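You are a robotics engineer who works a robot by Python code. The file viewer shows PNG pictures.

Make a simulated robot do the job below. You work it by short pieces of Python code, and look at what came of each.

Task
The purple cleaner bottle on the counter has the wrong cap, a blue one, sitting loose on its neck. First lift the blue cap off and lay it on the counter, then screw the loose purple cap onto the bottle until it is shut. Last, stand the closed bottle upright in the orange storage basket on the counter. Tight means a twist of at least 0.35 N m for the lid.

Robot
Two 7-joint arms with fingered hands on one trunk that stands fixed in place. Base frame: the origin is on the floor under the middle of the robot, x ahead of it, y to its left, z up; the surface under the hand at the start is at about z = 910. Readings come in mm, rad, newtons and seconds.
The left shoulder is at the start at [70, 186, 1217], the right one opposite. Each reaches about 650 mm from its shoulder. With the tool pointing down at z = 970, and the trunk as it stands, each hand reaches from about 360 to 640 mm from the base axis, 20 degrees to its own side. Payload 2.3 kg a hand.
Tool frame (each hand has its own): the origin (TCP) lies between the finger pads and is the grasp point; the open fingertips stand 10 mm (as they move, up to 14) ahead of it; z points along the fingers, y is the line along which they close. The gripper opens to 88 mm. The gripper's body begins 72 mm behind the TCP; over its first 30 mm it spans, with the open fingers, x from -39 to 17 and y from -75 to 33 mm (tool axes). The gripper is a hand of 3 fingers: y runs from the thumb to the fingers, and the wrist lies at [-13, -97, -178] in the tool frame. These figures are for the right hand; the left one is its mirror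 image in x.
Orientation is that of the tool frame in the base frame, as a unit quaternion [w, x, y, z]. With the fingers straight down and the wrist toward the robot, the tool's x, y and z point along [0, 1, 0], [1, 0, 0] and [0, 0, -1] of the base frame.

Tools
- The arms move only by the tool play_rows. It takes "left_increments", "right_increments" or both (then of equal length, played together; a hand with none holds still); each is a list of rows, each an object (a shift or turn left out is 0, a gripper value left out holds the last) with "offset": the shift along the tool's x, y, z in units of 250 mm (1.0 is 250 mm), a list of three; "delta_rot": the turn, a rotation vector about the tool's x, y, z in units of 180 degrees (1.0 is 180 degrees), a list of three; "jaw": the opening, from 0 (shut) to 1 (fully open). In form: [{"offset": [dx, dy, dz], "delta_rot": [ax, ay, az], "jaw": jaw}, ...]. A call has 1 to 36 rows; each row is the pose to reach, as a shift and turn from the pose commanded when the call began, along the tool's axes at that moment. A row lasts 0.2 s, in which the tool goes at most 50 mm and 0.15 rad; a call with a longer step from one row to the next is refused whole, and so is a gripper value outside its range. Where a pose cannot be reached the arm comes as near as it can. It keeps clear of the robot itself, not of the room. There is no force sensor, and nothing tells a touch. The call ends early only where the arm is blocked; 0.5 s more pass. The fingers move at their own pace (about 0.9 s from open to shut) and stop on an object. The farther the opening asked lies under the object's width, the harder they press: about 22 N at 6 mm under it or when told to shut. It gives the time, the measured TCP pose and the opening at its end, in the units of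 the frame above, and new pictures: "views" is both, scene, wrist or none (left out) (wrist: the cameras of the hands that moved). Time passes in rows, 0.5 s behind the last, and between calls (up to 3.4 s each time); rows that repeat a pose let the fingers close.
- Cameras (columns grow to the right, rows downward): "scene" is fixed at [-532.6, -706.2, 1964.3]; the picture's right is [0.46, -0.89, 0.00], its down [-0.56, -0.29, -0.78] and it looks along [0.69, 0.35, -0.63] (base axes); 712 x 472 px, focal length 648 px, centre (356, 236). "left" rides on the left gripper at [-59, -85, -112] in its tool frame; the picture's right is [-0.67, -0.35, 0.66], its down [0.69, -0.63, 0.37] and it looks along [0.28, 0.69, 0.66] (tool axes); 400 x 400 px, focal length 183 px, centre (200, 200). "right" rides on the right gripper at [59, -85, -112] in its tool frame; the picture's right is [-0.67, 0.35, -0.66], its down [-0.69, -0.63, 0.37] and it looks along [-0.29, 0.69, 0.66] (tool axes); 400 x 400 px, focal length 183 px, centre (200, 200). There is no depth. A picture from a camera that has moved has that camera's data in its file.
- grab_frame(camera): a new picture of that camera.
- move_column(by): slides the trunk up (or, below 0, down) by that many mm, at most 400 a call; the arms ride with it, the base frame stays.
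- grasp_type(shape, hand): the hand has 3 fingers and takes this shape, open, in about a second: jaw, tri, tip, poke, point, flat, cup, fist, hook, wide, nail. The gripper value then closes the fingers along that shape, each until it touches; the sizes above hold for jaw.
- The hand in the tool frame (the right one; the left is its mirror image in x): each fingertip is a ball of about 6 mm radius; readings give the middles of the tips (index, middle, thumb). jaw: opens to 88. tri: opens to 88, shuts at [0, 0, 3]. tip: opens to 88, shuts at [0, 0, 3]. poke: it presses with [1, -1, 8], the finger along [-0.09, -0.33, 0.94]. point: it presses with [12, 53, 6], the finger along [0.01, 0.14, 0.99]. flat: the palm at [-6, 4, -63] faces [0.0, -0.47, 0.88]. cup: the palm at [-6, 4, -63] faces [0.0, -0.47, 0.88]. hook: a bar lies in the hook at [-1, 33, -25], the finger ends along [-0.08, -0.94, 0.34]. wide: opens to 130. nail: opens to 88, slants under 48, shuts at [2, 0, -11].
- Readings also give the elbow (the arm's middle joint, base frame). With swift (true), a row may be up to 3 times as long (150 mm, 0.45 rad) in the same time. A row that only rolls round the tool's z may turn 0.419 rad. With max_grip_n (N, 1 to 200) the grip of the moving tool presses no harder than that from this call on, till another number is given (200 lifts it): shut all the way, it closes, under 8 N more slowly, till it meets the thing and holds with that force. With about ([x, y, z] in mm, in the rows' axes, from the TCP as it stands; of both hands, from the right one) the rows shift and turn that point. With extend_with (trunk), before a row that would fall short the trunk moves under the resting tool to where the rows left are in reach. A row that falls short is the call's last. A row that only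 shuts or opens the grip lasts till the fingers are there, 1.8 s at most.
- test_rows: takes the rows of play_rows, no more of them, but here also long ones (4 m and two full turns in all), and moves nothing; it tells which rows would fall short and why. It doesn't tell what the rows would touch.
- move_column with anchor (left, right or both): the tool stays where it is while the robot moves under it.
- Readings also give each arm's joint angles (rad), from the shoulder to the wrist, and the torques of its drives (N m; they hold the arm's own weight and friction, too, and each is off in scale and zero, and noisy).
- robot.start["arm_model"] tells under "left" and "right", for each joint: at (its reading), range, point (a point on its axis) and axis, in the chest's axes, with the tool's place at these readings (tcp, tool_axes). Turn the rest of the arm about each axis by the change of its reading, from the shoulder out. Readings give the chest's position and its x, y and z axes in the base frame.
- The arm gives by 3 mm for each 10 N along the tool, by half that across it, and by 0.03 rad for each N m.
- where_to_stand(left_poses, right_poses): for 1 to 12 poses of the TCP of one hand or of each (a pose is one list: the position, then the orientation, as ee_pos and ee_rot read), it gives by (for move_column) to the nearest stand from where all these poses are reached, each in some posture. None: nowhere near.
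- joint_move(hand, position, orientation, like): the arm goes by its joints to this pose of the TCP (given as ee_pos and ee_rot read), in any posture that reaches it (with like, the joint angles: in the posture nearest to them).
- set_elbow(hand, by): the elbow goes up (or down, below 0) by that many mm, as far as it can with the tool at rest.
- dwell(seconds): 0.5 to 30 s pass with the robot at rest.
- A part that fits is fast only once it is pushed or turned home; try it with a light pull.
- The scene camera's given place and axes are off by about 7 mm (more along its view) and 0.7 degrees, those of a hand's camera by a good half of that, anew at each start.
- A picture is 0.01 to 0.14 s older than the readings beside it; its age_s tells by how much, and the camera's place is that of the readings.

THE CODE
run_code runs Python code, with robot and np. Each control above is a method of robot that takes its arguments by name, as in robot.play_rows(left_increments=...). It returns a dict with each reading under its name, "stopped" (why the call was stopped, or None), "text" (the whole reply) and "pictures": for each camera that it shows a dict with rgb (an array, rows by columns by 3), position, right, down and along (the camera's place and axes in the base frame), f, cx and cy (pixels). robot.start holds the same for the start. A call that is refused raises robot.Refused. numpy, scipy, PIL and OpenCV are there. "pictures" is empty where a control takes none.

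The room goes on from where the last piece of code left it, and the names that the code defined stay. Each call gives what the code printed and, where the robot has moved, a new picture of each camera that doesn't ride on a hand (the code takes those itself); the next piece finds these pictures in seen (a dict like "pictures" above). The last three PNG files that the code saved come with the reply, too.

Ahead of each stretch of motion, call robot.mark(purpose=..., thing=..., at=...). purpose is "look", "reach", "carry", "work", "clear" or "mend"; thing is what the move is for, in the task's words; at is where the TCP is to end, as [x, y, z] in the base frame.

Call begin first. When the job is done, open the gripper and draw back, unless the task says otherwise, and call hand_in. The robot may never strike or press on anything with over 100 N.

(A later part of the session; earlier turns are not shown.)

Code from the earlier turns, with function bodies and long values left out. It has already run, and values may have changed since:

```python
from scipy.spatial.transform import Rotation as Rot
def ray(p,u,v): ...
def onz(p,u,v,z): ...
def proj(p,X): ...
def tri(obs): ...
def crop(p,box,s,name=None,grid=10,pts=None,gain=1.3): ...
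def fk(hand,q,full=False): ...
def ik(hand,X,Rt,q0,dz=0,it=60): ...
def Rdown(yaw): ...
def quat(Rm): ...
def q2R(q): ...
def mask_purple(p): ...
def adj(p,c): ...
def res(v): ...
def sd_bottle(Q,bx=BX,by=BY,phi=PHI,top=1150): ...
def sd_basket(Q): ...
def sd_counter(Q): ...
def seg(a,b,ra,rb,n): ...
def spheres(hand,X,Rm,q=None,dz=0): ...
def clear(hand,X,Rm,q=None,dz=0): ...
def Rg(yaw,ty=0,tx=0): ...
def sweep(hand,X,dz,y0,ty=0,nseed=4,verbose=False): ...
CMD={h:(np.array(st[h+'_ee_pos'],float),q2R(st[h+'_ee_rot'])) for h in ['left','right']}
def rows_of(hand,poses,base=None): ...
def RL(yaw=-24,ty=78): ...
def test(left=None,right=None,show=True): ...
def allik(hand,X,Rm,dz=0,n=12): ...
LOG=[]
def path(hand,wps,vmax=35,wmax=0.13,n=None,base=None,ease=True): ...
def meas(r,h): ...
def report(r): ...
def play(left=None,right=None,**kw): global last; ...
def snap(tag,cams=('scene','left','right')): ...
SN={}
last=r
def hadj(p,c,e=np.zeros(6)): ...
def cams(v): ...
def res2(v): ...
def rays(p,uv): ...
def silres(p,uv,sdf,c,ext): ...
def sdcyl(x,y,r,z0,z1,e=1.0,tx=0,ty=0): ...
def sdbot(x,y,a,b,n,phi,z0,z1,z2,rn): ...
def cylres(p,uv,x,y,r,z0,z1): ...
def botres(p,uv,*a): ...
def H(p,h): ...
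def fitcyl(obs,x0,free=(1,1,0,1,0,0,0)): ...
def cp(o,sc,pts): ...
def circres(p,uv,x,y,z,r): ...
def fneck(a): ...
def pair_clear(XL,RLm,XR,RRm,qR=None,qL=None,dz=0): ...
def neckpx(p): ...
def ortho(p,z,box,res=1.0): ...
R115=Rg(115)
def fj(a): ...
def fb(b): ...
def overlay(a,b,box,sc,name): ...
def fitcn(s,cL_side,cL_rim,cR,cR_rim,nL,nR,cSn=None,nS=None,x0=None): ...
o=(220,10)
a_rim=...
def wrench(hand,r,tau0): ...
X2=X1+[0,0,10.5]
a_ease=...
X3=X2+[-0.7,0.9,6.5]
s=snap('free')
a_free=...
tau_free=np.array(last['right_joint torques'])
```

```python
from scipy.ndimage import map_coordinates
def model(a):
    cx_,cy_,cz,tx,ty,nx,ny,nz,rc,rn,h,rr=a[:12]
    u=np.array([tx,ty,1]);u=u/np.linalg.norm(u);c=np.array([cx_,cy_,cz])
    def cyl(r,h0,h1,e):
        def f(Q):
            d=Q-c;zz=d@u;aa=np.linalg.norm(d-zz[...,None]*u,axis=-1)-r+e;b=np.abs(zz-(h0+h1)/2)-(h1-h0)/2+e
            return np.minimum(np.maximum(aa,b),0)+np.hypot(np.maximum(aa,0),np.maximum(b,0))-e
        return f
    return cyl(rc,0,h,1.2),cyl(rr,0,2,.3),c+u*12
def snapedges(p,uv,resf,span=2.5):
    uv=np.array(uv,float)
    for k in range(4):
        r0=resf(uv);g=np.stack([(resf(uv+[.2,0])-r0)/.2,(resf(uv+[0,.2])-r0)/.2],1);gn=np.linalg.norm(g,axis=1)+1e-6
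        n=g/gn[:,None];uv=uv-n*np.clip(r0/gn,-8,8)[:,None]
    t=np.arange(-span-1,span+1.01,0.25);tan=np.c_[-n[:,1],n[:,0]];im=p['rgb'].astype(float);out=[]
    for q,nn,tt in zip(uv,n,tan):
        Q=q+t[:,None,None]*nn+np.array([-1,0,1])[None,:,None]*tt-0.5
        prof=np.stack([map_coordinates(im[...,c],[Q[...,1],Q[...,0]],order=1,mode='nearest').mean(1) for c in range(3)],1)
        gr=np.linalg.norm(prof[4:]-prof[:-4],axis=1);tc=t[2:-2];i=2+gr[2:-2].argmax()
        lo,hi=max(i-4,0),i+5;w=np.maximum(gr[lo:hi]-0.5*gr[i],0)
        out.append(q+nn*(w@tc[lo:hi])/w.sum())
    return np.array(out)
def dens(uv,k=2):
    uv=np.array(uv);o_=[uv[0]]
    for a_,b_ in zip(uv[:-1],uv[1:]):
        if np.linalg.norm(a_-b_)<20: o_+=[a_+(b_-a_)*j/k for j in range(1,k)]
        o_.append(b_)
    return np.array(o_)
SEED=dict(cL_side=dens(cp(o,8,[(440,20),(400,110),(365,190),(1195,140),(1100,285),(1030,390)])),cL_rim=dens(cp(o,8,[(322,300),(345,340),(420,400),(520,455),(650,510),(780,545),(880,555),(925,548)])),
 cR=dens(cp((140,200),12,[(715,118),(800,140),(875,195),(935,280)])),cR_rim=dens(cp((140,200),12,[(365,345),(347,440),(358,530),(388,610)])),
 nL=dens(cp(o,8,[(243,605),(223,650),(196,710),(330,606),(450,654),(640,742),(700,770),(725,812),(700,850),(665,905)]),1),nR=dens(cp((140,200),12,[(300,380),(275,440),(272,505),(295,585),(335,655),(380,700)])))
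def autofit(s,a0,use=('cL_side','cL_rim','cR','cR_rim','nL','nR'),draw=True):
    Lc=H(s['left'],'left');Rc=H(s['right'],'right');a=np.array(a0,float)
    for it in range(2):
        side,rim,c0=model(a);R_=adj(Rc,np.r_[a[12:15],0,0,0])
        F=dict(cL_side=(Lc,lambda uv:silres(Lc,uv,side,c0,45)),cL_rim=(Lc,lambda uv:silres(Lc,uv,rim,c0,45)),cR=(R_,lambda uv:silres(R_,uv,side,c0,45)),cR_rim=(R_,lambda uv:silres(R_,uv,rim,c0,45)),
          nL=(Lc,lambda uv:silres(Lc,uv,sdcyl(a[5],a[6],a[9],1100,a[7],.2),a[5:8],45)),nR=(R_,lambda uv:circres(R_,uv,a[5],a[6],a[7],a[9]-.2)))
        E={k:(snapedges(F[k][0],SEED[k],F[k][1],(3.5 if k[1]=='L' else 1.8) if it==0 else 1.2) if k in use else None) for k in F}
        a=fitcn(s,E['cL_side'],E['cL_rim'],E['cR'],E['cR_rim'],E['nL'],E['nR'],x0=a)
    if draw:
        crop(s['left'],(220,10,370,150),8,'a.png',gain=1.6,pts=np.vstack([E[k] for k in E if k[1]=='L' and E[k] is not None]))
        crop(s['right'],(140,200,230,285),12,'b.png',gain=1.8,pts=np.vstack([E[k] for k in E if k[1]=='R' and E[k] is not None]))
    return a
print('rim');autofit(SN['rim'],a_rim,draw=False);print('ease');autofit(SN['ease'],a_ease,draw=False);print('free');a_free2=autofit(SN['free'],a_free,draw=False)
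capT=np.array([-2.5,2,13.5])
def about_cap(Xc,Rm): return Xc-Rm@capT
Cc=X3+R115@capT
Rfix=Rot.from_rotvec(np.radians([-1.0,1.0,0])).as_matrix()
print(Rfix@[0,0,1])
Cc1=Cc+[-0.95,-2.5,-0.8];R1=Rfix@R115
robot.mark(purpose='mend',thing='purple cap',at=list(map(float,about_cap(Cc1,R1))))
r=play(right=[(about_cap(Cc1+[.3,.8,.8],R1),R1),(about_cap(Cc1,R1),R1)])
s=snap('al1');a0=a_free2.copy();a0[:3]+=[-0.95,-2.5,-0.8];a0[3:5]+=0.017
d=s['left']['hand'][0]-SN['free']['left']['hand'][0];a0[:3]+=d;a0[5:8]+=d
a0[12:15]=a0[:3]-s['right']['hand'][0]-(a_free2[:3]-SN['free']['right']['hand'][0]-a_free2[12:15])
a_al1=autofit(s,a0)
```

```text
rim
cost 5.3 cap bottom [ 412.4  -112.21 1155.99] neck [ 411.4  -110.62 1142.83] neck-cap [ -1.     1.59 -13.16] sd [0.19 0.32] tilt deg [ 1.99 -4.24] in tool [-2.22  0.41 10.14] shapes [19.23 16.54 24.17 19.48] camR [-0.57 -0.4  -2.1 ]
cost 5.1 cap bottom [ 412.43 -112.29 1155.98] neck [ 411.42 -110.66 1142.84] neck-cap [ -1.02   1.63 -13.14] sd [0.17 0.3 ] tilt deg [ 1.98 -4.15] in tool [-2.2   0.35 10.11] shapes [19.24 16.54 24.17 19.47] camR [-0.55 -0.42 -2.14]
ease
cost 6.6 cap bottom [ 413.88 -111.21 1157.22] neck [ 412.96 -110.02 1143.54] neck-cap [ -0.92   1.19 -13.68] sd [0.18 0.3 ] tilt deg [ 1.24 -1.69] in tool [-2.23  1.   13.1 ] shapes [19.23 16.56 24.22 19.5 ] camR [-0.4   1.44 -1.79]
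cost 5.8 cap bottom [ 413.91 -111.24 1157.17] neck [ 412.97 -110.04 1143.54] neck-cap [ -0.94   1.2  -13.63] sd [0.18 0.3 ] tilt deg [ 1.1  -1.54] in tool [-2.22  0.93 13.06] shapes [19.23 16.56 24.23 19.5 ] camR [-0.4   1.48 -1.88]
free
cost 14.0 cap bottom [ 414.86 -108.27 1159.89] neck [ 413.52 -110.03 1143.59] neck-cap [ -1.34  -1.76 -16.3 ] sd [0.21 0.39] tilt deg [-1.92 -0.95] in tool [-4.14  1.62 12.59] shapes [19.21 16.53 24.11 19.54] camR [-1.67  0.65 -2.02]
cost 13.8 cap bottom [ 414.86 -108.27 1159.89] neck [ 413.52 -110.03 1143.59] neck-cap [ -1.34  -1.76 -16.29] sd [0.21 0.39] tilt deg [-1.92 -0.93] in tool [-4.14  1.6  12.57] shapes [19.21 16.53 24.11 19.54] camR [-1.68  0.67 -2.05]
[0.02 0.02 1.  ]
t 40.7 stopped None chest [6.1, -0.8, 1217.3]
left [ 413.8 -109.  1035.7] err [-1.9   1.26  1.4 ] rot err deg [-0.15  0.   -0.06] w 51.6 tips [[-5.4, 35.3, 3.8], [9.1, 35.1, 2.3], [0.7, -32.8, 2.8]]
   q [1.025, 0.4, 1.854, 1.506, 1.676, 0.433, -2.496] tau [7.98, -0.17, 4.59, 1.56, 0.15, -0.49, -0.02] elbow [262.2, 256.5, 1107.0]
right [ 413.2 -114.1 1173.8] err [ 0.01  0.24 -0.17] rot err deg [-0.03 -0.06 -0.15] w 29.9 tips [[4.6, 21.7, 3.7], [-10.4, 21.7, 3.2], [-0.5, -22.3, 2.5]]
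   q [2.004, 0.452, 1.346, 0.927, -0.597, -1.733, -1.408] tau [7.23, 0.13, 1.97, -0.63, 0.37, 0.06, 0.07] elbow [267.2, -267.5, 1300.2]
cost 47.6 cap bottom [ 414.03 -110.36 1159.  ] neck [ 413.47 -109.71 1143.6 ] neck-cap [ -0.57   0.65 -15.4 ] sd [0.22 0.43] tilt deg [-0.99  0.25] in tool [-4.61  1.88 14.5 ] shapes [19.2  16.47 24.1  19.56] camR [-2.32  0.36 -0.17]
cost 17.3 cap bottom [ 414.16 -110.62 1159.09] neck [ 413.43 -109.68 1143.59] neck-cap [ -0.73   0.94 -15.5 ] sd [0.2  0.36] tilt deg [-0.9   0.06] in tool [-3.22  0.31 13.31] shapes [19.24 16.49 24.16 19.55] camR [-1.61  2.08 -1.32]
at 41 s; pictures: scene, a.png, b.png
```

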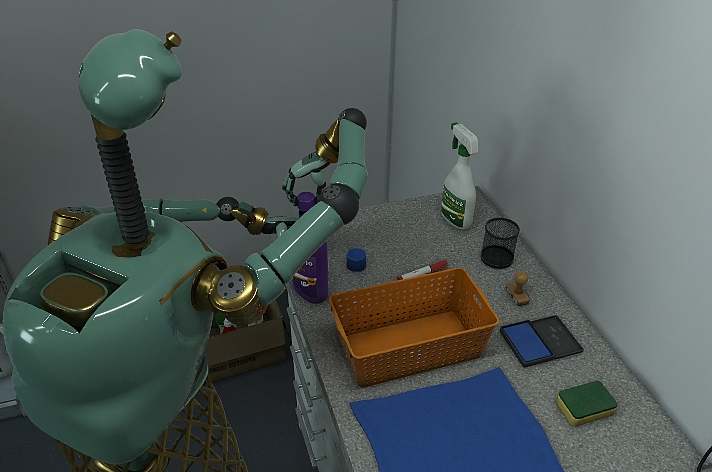

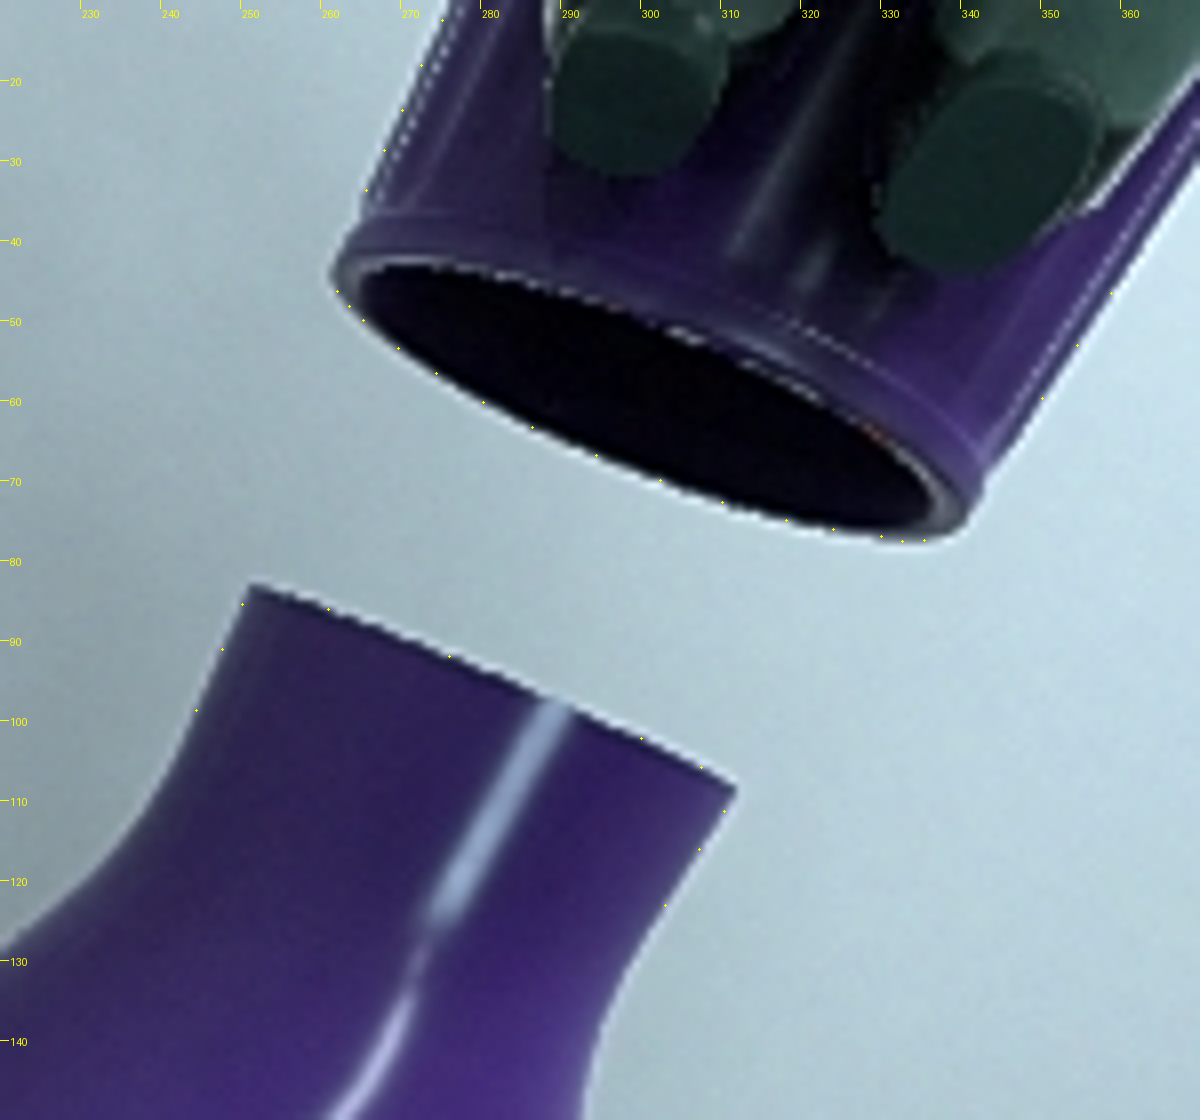

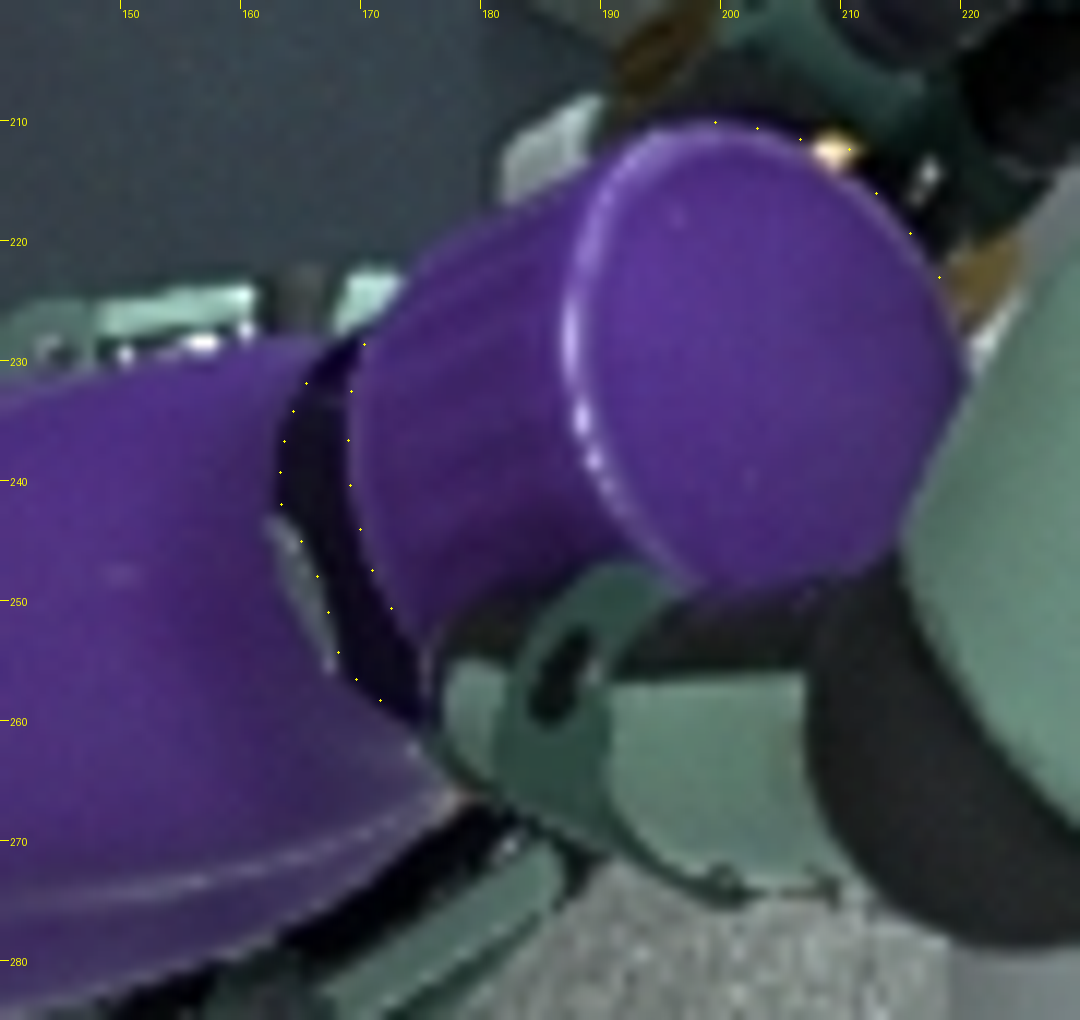

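```python
keep=SEED['nR']
SEED['nR']=cp((140,200),12,[(330,355),(305,385),(288,415),(280,445),(277,475),(277,500),(362,697),(380,708),(400,717)])
a_al1=autofit(SN['al1'],a_al1);a_al1=autofit(SN['al1'],a_al1)
print('left only');autofit(SN['al1'],a_al1,use=('cL_side','cL_rim','nL'),draw=False)
SEED['nR']=cp((140,200),12,[(300,357),(275,385),(255,415),(243,455),(238,495),(310,695),(335,715),(370,733),(400,742)])
print('free');autofit(SN['free'],a_free2,draw=False);
```

```text
cost 11.3 cap bottom [ 414.03 -110.33 1159.08] neck [ 413.65 -110.2  1143.62] neck-cap [ -0.38   0.13 -15.47] sd [0.19 0.36] tilt deg [-0.85 -0.05] in tool [-2.86 -0.   13.  ] shapes [19.2  16.55 24.2  19.56] camR [-1.55  2.8  -1.66]
cost 9.2 cap bottom [ 414.02 -110.32 1159.07] neck [ 413.65 -110.21 1143.61] neck-cap [ -0.37   0.11 -15.46] sd [0.19 0.36] tilt deg [-0.85 -0.04] in tool [-2.89  0.07 13.11] shapes [19.2  16.55 24.19 19.56] camR [-1.55  2.74 -1.55]
cost 11.2 cap bottom [ 414.02 -110.32 1159.08] neck [ 413.66 -110.21 1143.62] neck-cap [ -0.37   0.11 -15.46] sd [0.19 0.36] tilt deg [-0.85 -0.05] in tool [-2.88  0.04 13.06] shapes [19.2  16.55 24.2  19.56] camR [-1.55  2.77 -1.6 ]
cost 9.2 cap bottom [ 414.02 -110.32 1159.07] neck [ 413.66 -110.21 1143.61] neck-cap [ -0.37   0.11 -15.46] sd [0.19 0.36] tilt deg [-0.86 -0.03] in tool [-2.89  0.08 13.12] shapes [19.2  16.55 24.19 19.56] camR [-1.55  2.73 -1.54]
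left only
cost 1.5 cap bottom [ 414.01 -110.28 1159.03] neck [ 413.56 -109.99 1143.6 ] neck-cap [ -0.46   0.29 -15.43] sd [0.46 1.03] tilt deg [-0.93  0.09] in tool [-2.68  3.26 14.68] shapes [19.19 16.52 24.1  19.53] camR [0. 0. 0.]
cost 1.5 cap bottom [ 414.01 -110.28 1159.02] neck [ 413.56 -109.99 1143.6 ] neck-cap [ -0.46   0.29 -15.42] sd [0.46 1.03] tilt deg [-0.95  0.11] in tool [-2.68  3.26 14.69] shapes [19.19 16.52 24.1  19.53] camR [0. 0. 0.]
free
cost 5.2 cap bottom [ 414.79 -108.12 1159.88] neck [ 413.64 -110.32 1143.61] neck-cap [ -1.15  -2.2  -16.27] sd [0.2  0.37] tilt deg [-1.91 -0.98] in tool [-4.15  1.73 12.73] shapes [19.19 16.56 24.13 19.54] camR [-1.71  0.69 -1.9 ]
cost 5.1 cap bottom [ 414.8  -108.14 1159.88] neck [ 413.64 -110.32 1143.6 ] neck-cap [ -1.16  -2.18 -16.27] sd [0.2  0.37] tilt deg [-1.9  -0.98] in tool [-4.15  1.71 12.7 ] shapes [19.19 16.56 24.13 19.54] camR [-1.71  0.7  -1.93]
at 41 s; pictures: a.png, b.png
```

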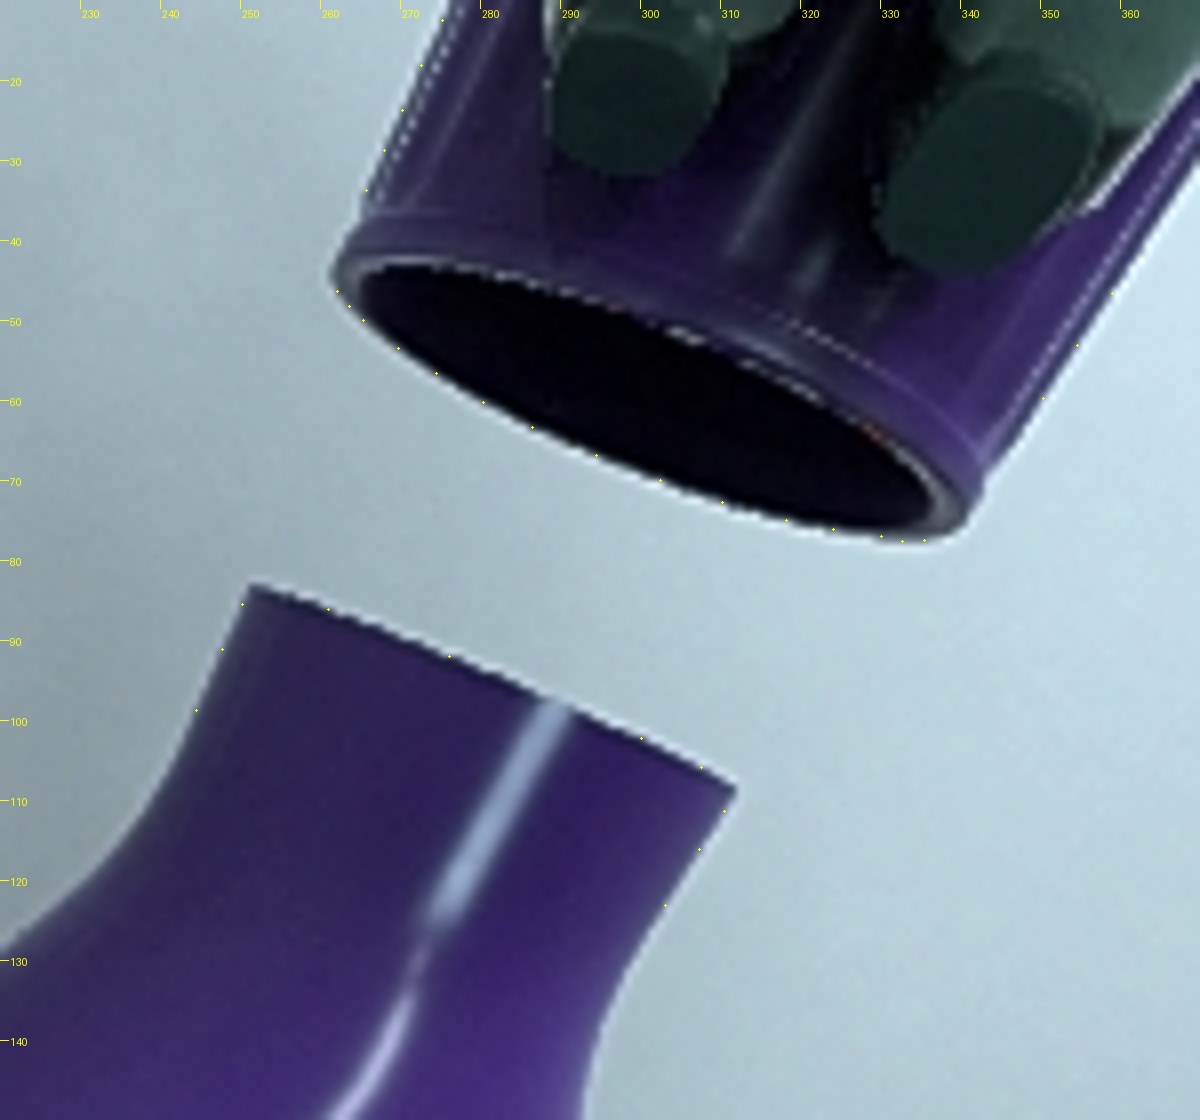

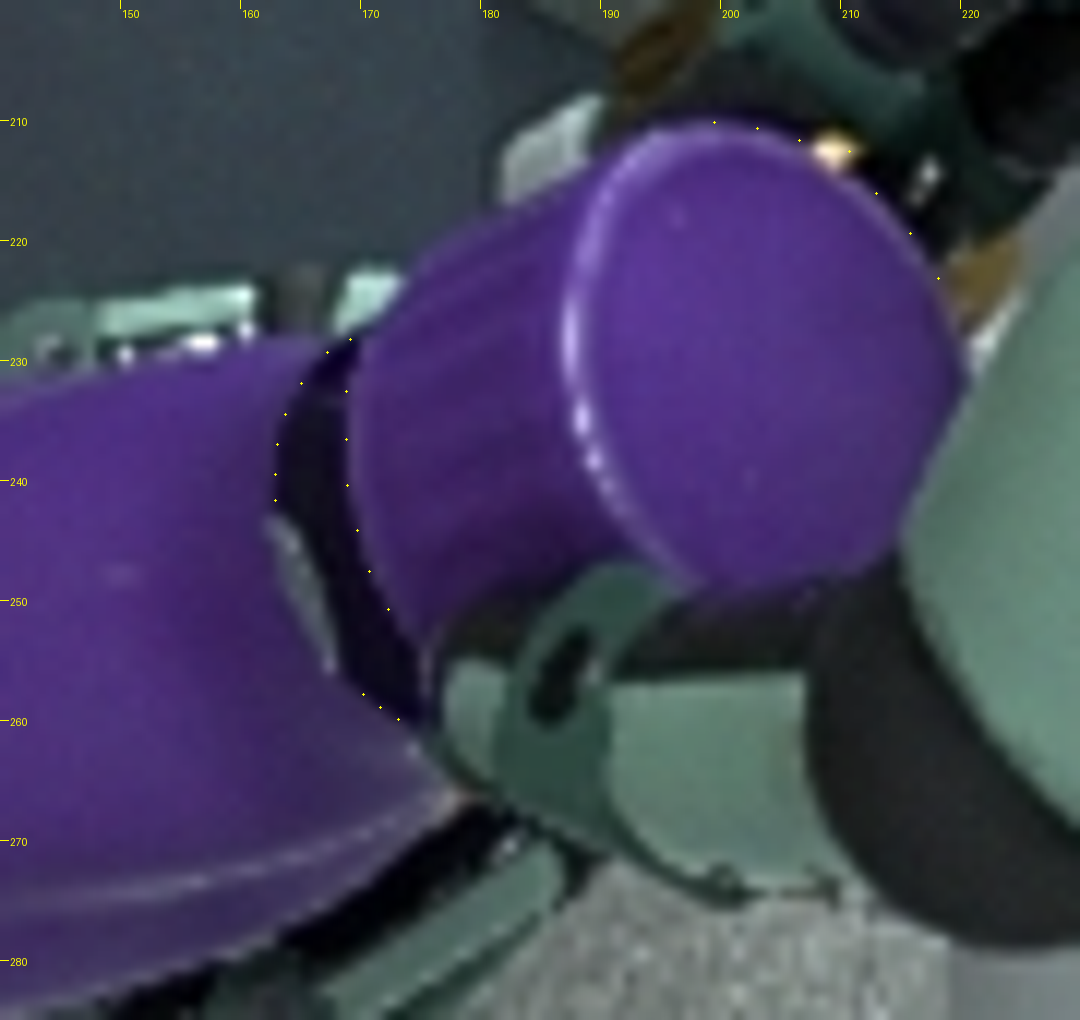

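```python
Cc2=Cc1+[-0.4,0.1,0]
robot.mark(purpose='carry',thing='purple cap',at=list(map(float,about_cap(Cc2-[0,0,6],R1))))
r=play(right=[(about_cap(Cc2-[0,0,z],R1),R1) for z in (0.6,1.8,3.6,6)])
print('force',wrench('right',r,tau_free))
s=snap('dn1');crop(s['left'],(220,10,370,150),8,'a.png',gain=1.6);crop(s['right'],(140,200,230,285),12,'b.png',gain=1.8);
```

```text
t 41.8 stopped None chest [6.1, -0.8, 1217.3]
left [ 413.8 -109.  1035.7] err [-1.9   1.26  1.4 ] rot err deg [-0.15  0.   -0.06] w 51.6 tips [[-5.4, 35.3, 3.8], [9.1, 35.1, 2.3], [0.7, -32.8, 2.8]]
   q [1.025, 0.4, 1.854, 1.506, 1.676, 0.433, -2.496] tau [8.01, -0.29, 4.21, 1.46, 0.11, -0.53, -0.01] elbow [262.2, 256.5, 1107.0]
right [ 413.9 -115.5 1168.1] err [ 1.11 -1.26  0.13] rot err deg [ 0.08 -0.03 -0.29] w 30.0 tips [[4.6, 21.7, 3.7], [-10.4, 21.7, 3.2], [0.6, -21.8, 1.9]]
   q [1.995, 0.463, 1.342, 0.948, -0.6, -1.716, -1.412] tau [6.61, 0.04, 2.04, -0.52, 0.37, 0.04, 0.05] elbow [268.1, -267.7, 1302.5]
force [ 0.92  1.01  0.26 -0.17  0.11  0.08]
at 42 s; pictures: scene, a.png, b.png
```

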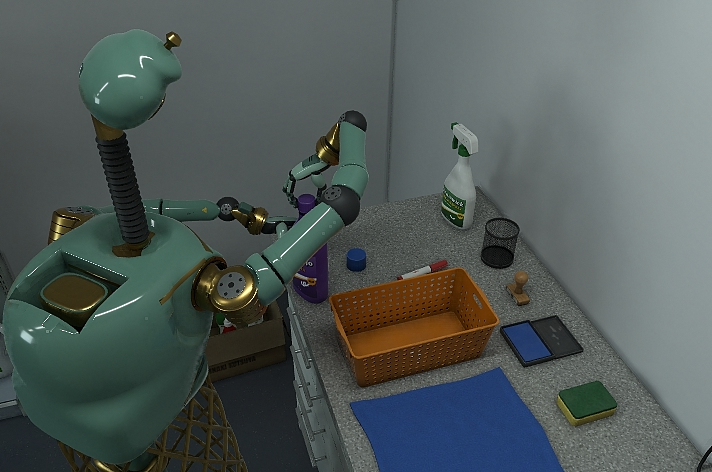

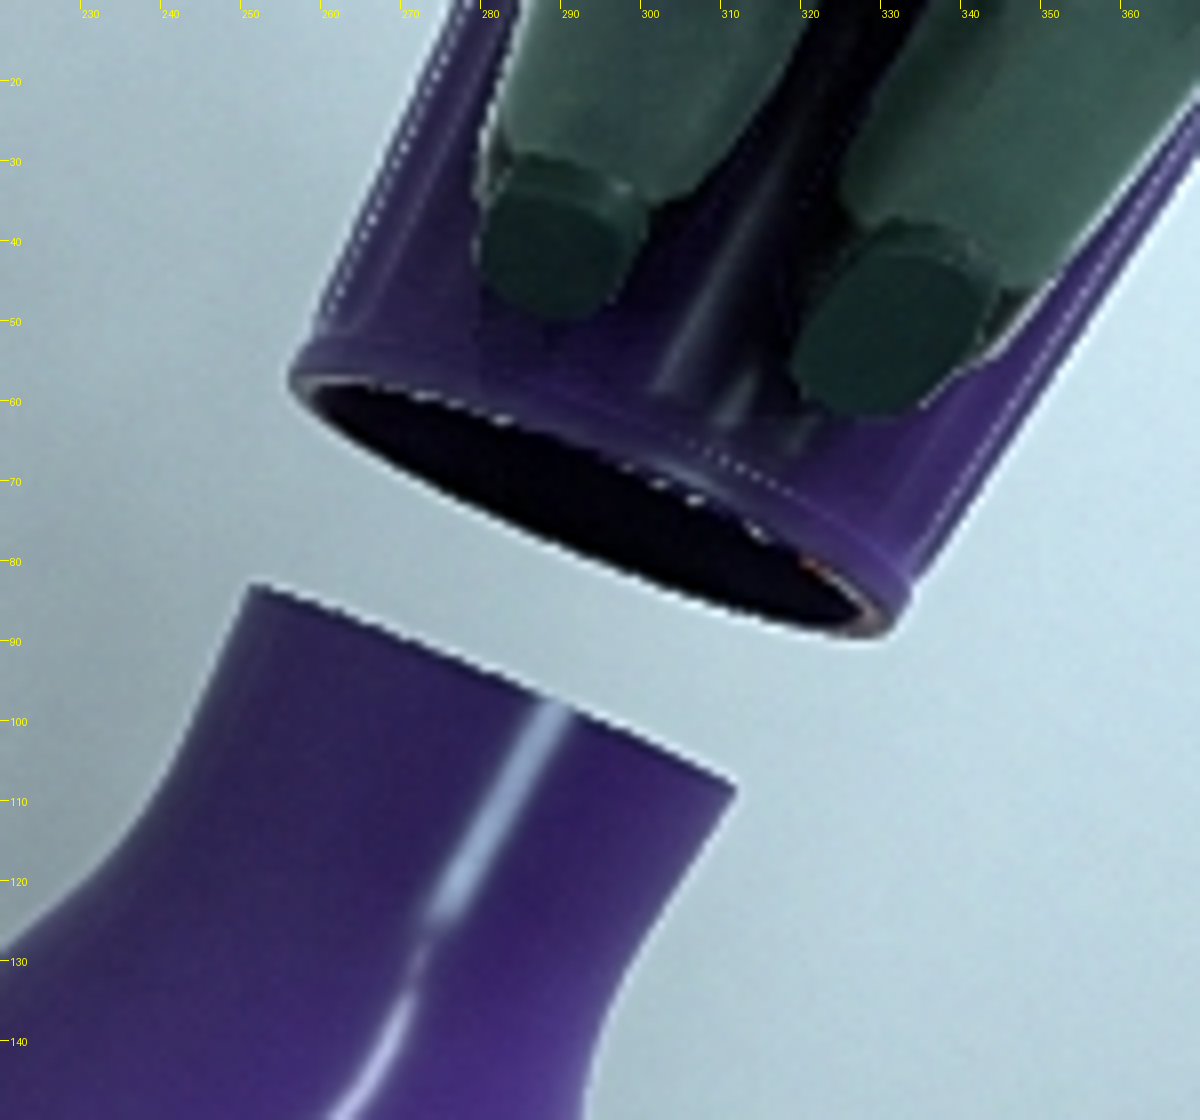

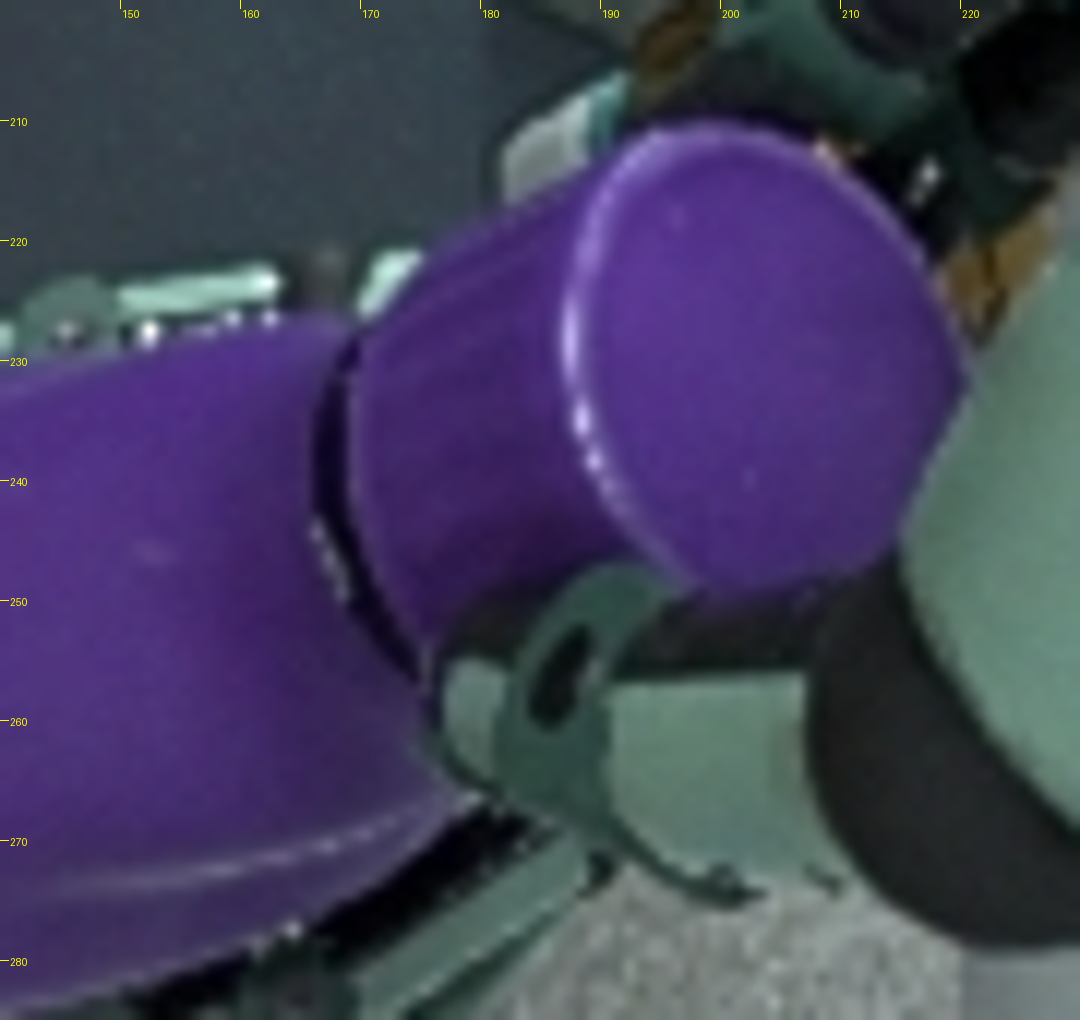

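```python
robot.mark(purpose='carry',thing='purple cap',at=list(map(float,about_cap(Cc2-[0,0,22],R1))))
depth=6
for steps in [(8.5,11.5,14),(16,17.5),(19,20.5),(22,23.5),(25,26.5)]:
    r=play(right=[(about_cap(Cc2-[0,0,z],R1),R1) for z in steps]);depth=steps[-1]
    w=wrench('right',r,tau_free);print('depth',depth,'force',w)
    if w[2]>2.5: break
s=snap('dn2');crop(s['left'],(220,10,370,150),8,'a.png',gain=1.6);crop(s['right'],(140,200,230,285),12,'b.png',gain=1.8);
```

```text
t 42.8 stopped None chest [6.2, -0.9, 1217.3]
left [ 413.9 -109.1 1035.7] err [-1.8   1.16  1.4 ] rot err deg [-0.15  0.   -0.06] w 50.5 tips [[-5.2, 34.1, 3.7], [9.1, 35.1, 2.3], [0.7, -32.8, 2.8]]
   q [1.025, 0.398, 1.852, 1.506, 1.676, 0.433, -2.494] tau [8.56, -0.44, 3.9, 1.44, 0.01, -0.48, -0.01] elbow [262.2, 256.5, 1107.0]
right [ 412.3 -114.5 1158.9] err [-0.49 -0.26 -1.07] rot err deg [ 0.08 -0.03 -0.29] w 30.0 tips [[5.9, 21.8, 2.0], [-8.4, 22.9, 2.7], [1.1, -21.5, 2.1]]
   q [1.983, 0.478, 1.335, 0.986, -0.606, -1.684, -1.414] tau [6.78, -0.51, 1.97, -0.95, 0.31, -0.2, 0.02] elbow [268.5, -268.9, 1297.2]
depth 14 force [-1.51  1.18 -1.35  0.09 -0.34 -0.26]
t 43.4 stopped None chest [6.3, -0.8, 1217.3]
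left [ 415.8 -108.8 1035.7] err [0.1  1.46 1.4 ] rot err deg [-0.07  0.17 -0.07] w 50.5 tips [[-5.2, 34.1, 3.7], [9.1, 35.1, 2.3], [0.7, -32.8, 2.8]]
   q [1.026, 0.398, 1.852, 1.506, 1.674, 0.433, -2.492] tau [7.99, -0.49, 4.27, 1.01, 0.03, -0.46, -0.05] elbow [262.2, 256.5, 1107.0]
right [ 412.5 -114.9 1157.7] err [-0.29 -0.66  1.23] rot err deg [-0.03 -0.06 -0.15] w 29.7 tips [[5.9, 21.8, 2.0], [-8.4, 22.9, 2.7], [-0.2, -21.9, 2.1]]
   q [1.977, 0.482, 1.332, 0.997, -0.607, -1.676, -1.415] tau [6.39, 0.12, 1.81, -0.63, 0.17, -0.29, 0.1] elbow [267.6, -271.6, 1296.5]
depth 17.5 force [ 0.78  2.17  0.12 -0.04 -0.05 -0.01]
t 44.1 stopped None chest [6.7, -1.3, 1218.7]
left [ 415.7 -108.4 1035.8] err [-0.    1.86  1.5 ] rot err deg [-0.07  0.17 -0.07] w 50.4 tips [[-5.9, 34.5, 3.8], [9.1, 35.1, 2.3], [0.7, -32.8, 2.8]]
   q [1.026, 0.398, 1.852, 1.506, 1.674, 0.433, -2.494] tau [7.19, -0.29, 4.34, 1.14, 0.09, -0.36, -0.08] elbow [262.2, 256.5, 1107.0]
right [ 411.5 -114.1 1155.2] err [-1.29  0.14  1.73] rot err deg [ 0.22 -0.12 -0.18] w 29.7 tips [[5.9, 21.8, 2.0], [-8.4, 22.9, 2.7], [-0.2, -21.9, 2.1]]
   q [1.974, 0.487, 1.33, 1.005, -0.607, -1.665, -1.417] tau [5.25, -0.42, 1.03, -0.69, -0.17, -0.42, 0.02] elbow [269.2, -271.6, 1295.3]
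depth 20.5 force [-1.24  2.12  2.67  0.1  -0.4  -0.28]
at 44 s; pictures: scene, a.png, b.png
```

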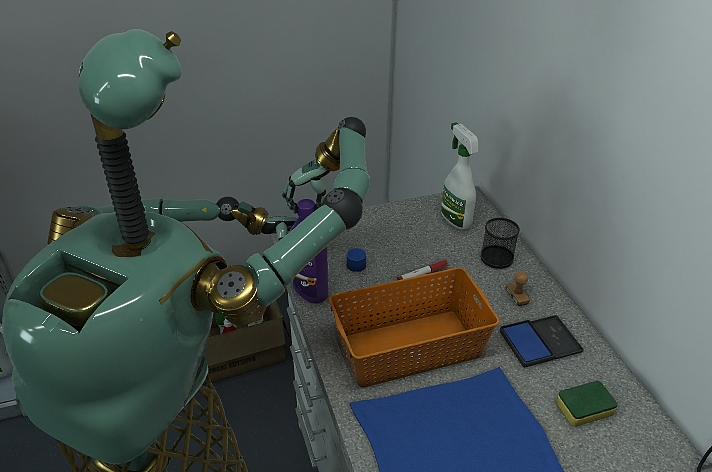

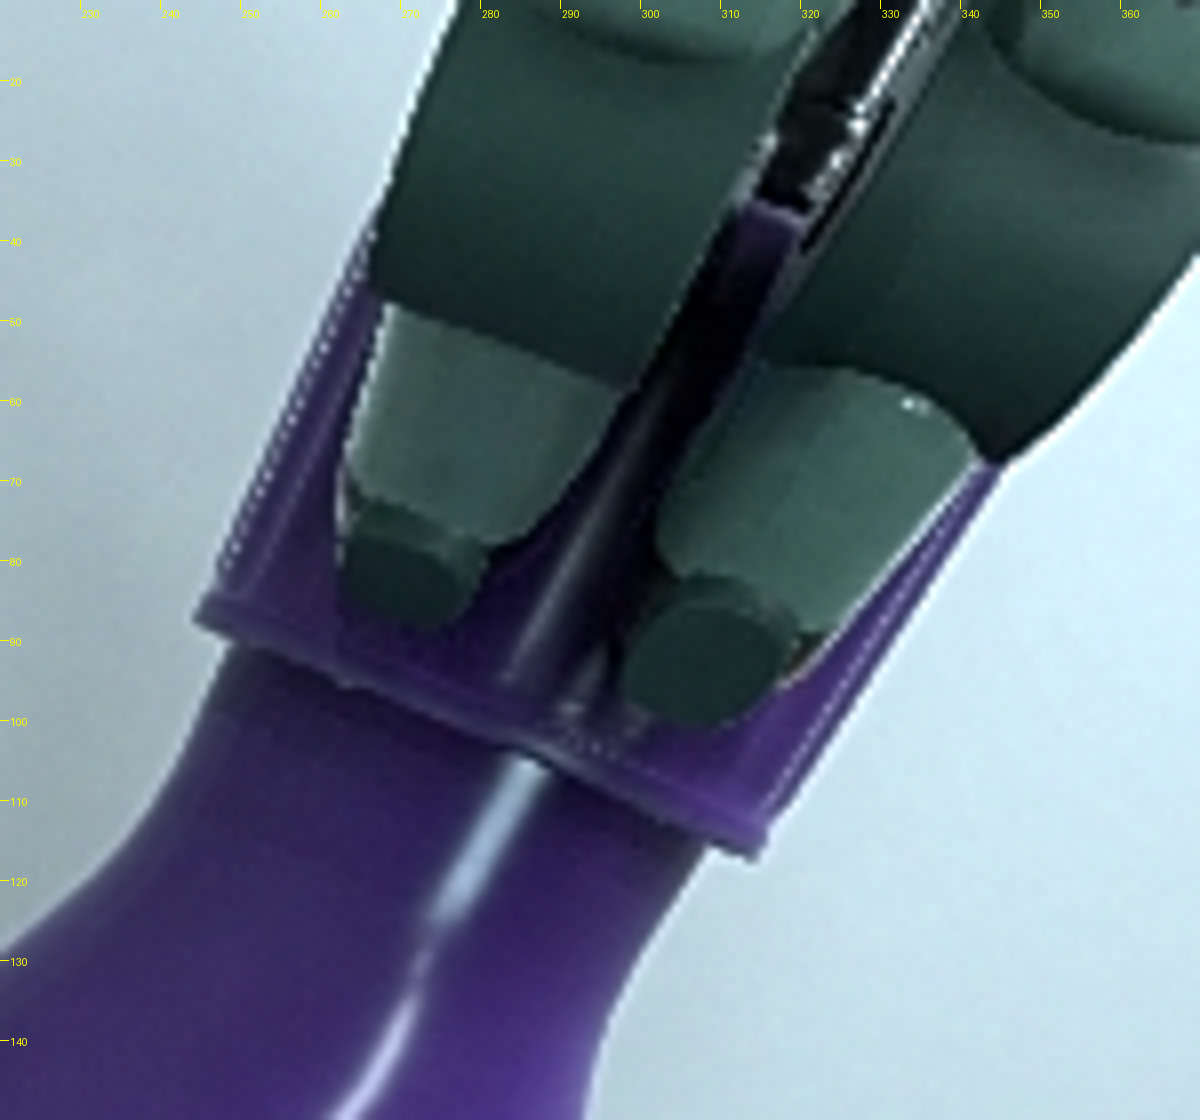

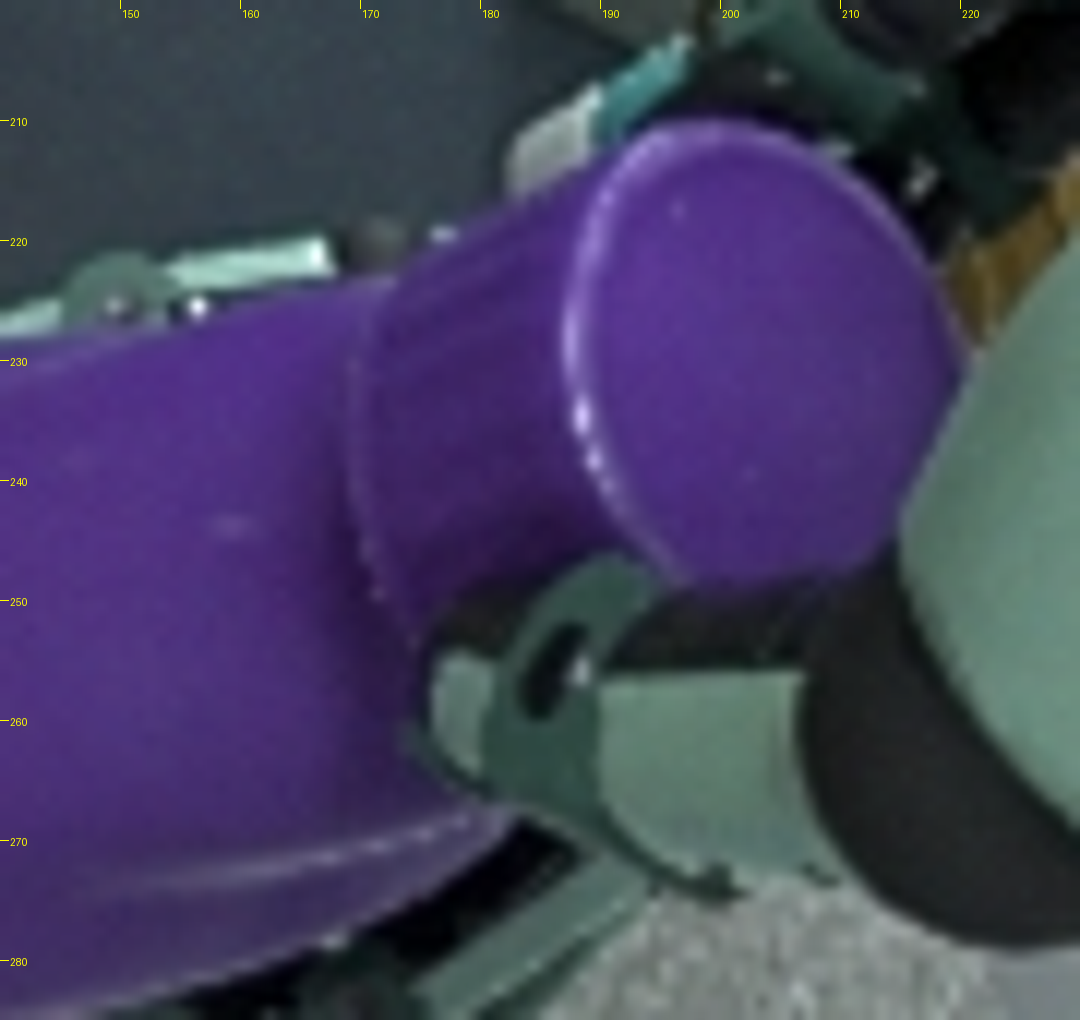

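```python
def caph(s):
    """height of the cap's lower rim and sideways offset, relative to the left hand's camera"""
    p=H(s['left'],'left');return p
capT=np.array([-3,1.3,13.5])
PIV=CMD['right'][0]+R1@capT; YAW=115.0
def Ry(y): return Rot.from_euler('z',y-115,degrees=True).as_matrix()@R1
def twist(y1,dz,step=8.0,jaw=None):
    global YAW,PIV
    N=int(np.ceil(abs(y1-YAW)/step))+1;vv=np.ones(N);vv[0]=vv[-1]=0.5;t=np.cumsum(vv)/vv.sum()
    out=[(about_cap(PIV+[0,0,dz*k],Ry(YAW+(y1-YAW)*k)),Ry(YAW+(y1-YAW)*k),jaw) for k in t]
    return out
def do_twist(y1,dz,**kw):
    global YAW,PIV
    pr=twist(y1,dz,**kw);t=test(right=pr,show=False)
    if 'every row' not in t: print(t);return None
    r=play(right=pr);YAW=y1;PIV=PIV+[0,0,dz];return r
robot.mark(purpose='work',thing='purple cap',at=list(map(float,about_cap(PIV,Ry(45)))))
r=do_twist(45,-1.2)
s=snap('tw1');crop(s['left'],(220,10,370,150),8,'a.png',gain=1.6);crop(s['right'],(140,200,230,285),12,'b.png',gain=1.8);
overlay(SN['dn2']['left']['rgb'],s['left']['rgb'],(100,0,400,350),3,'c.png')
```

```text
t 46.6 stopped None chest [5.4, -0.3, 1217.4]
left [ 415.3 -108.8 1035.8] err [-0.4   1.46  1.5 ] rot err deg [-0.12  0.13 -0.15] w 50.4 tips [[-5.9, 33.5, 4.0], [9.1, 35.1, 2.3], [0.7, -32.8, 2.8]]
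   q [1.021, 0.393, 1.857, 1.496, 1.686, 0.44, -2.512] tau [7.77, 0.05, 4.71, 1.52, 0.13, -0.47, -0.04] elbow [263.2, 253.3, 1110.3]
right [ 411.6 -111.  1153.9] err [-0.39 -0.03  1.63] rot err deg [ 0.42 -0.34  0.22] w 29.7 tips [[5.9, 21.8, 2.0], [-8.4, 22.9, 2.7], [-0.2, -21.9, 2.1]]
   q [2.435, 0.789, 0.932, 1.854, -1.031, -0.815, 0.066] tau [3.03, -1.91, 1.2, -0.55, 0.19, -0.34, 0.06] elbow [195.0, -336.2, 1342.2]
at 47 s; pictures: scene, a.png, b.png, c.png
```

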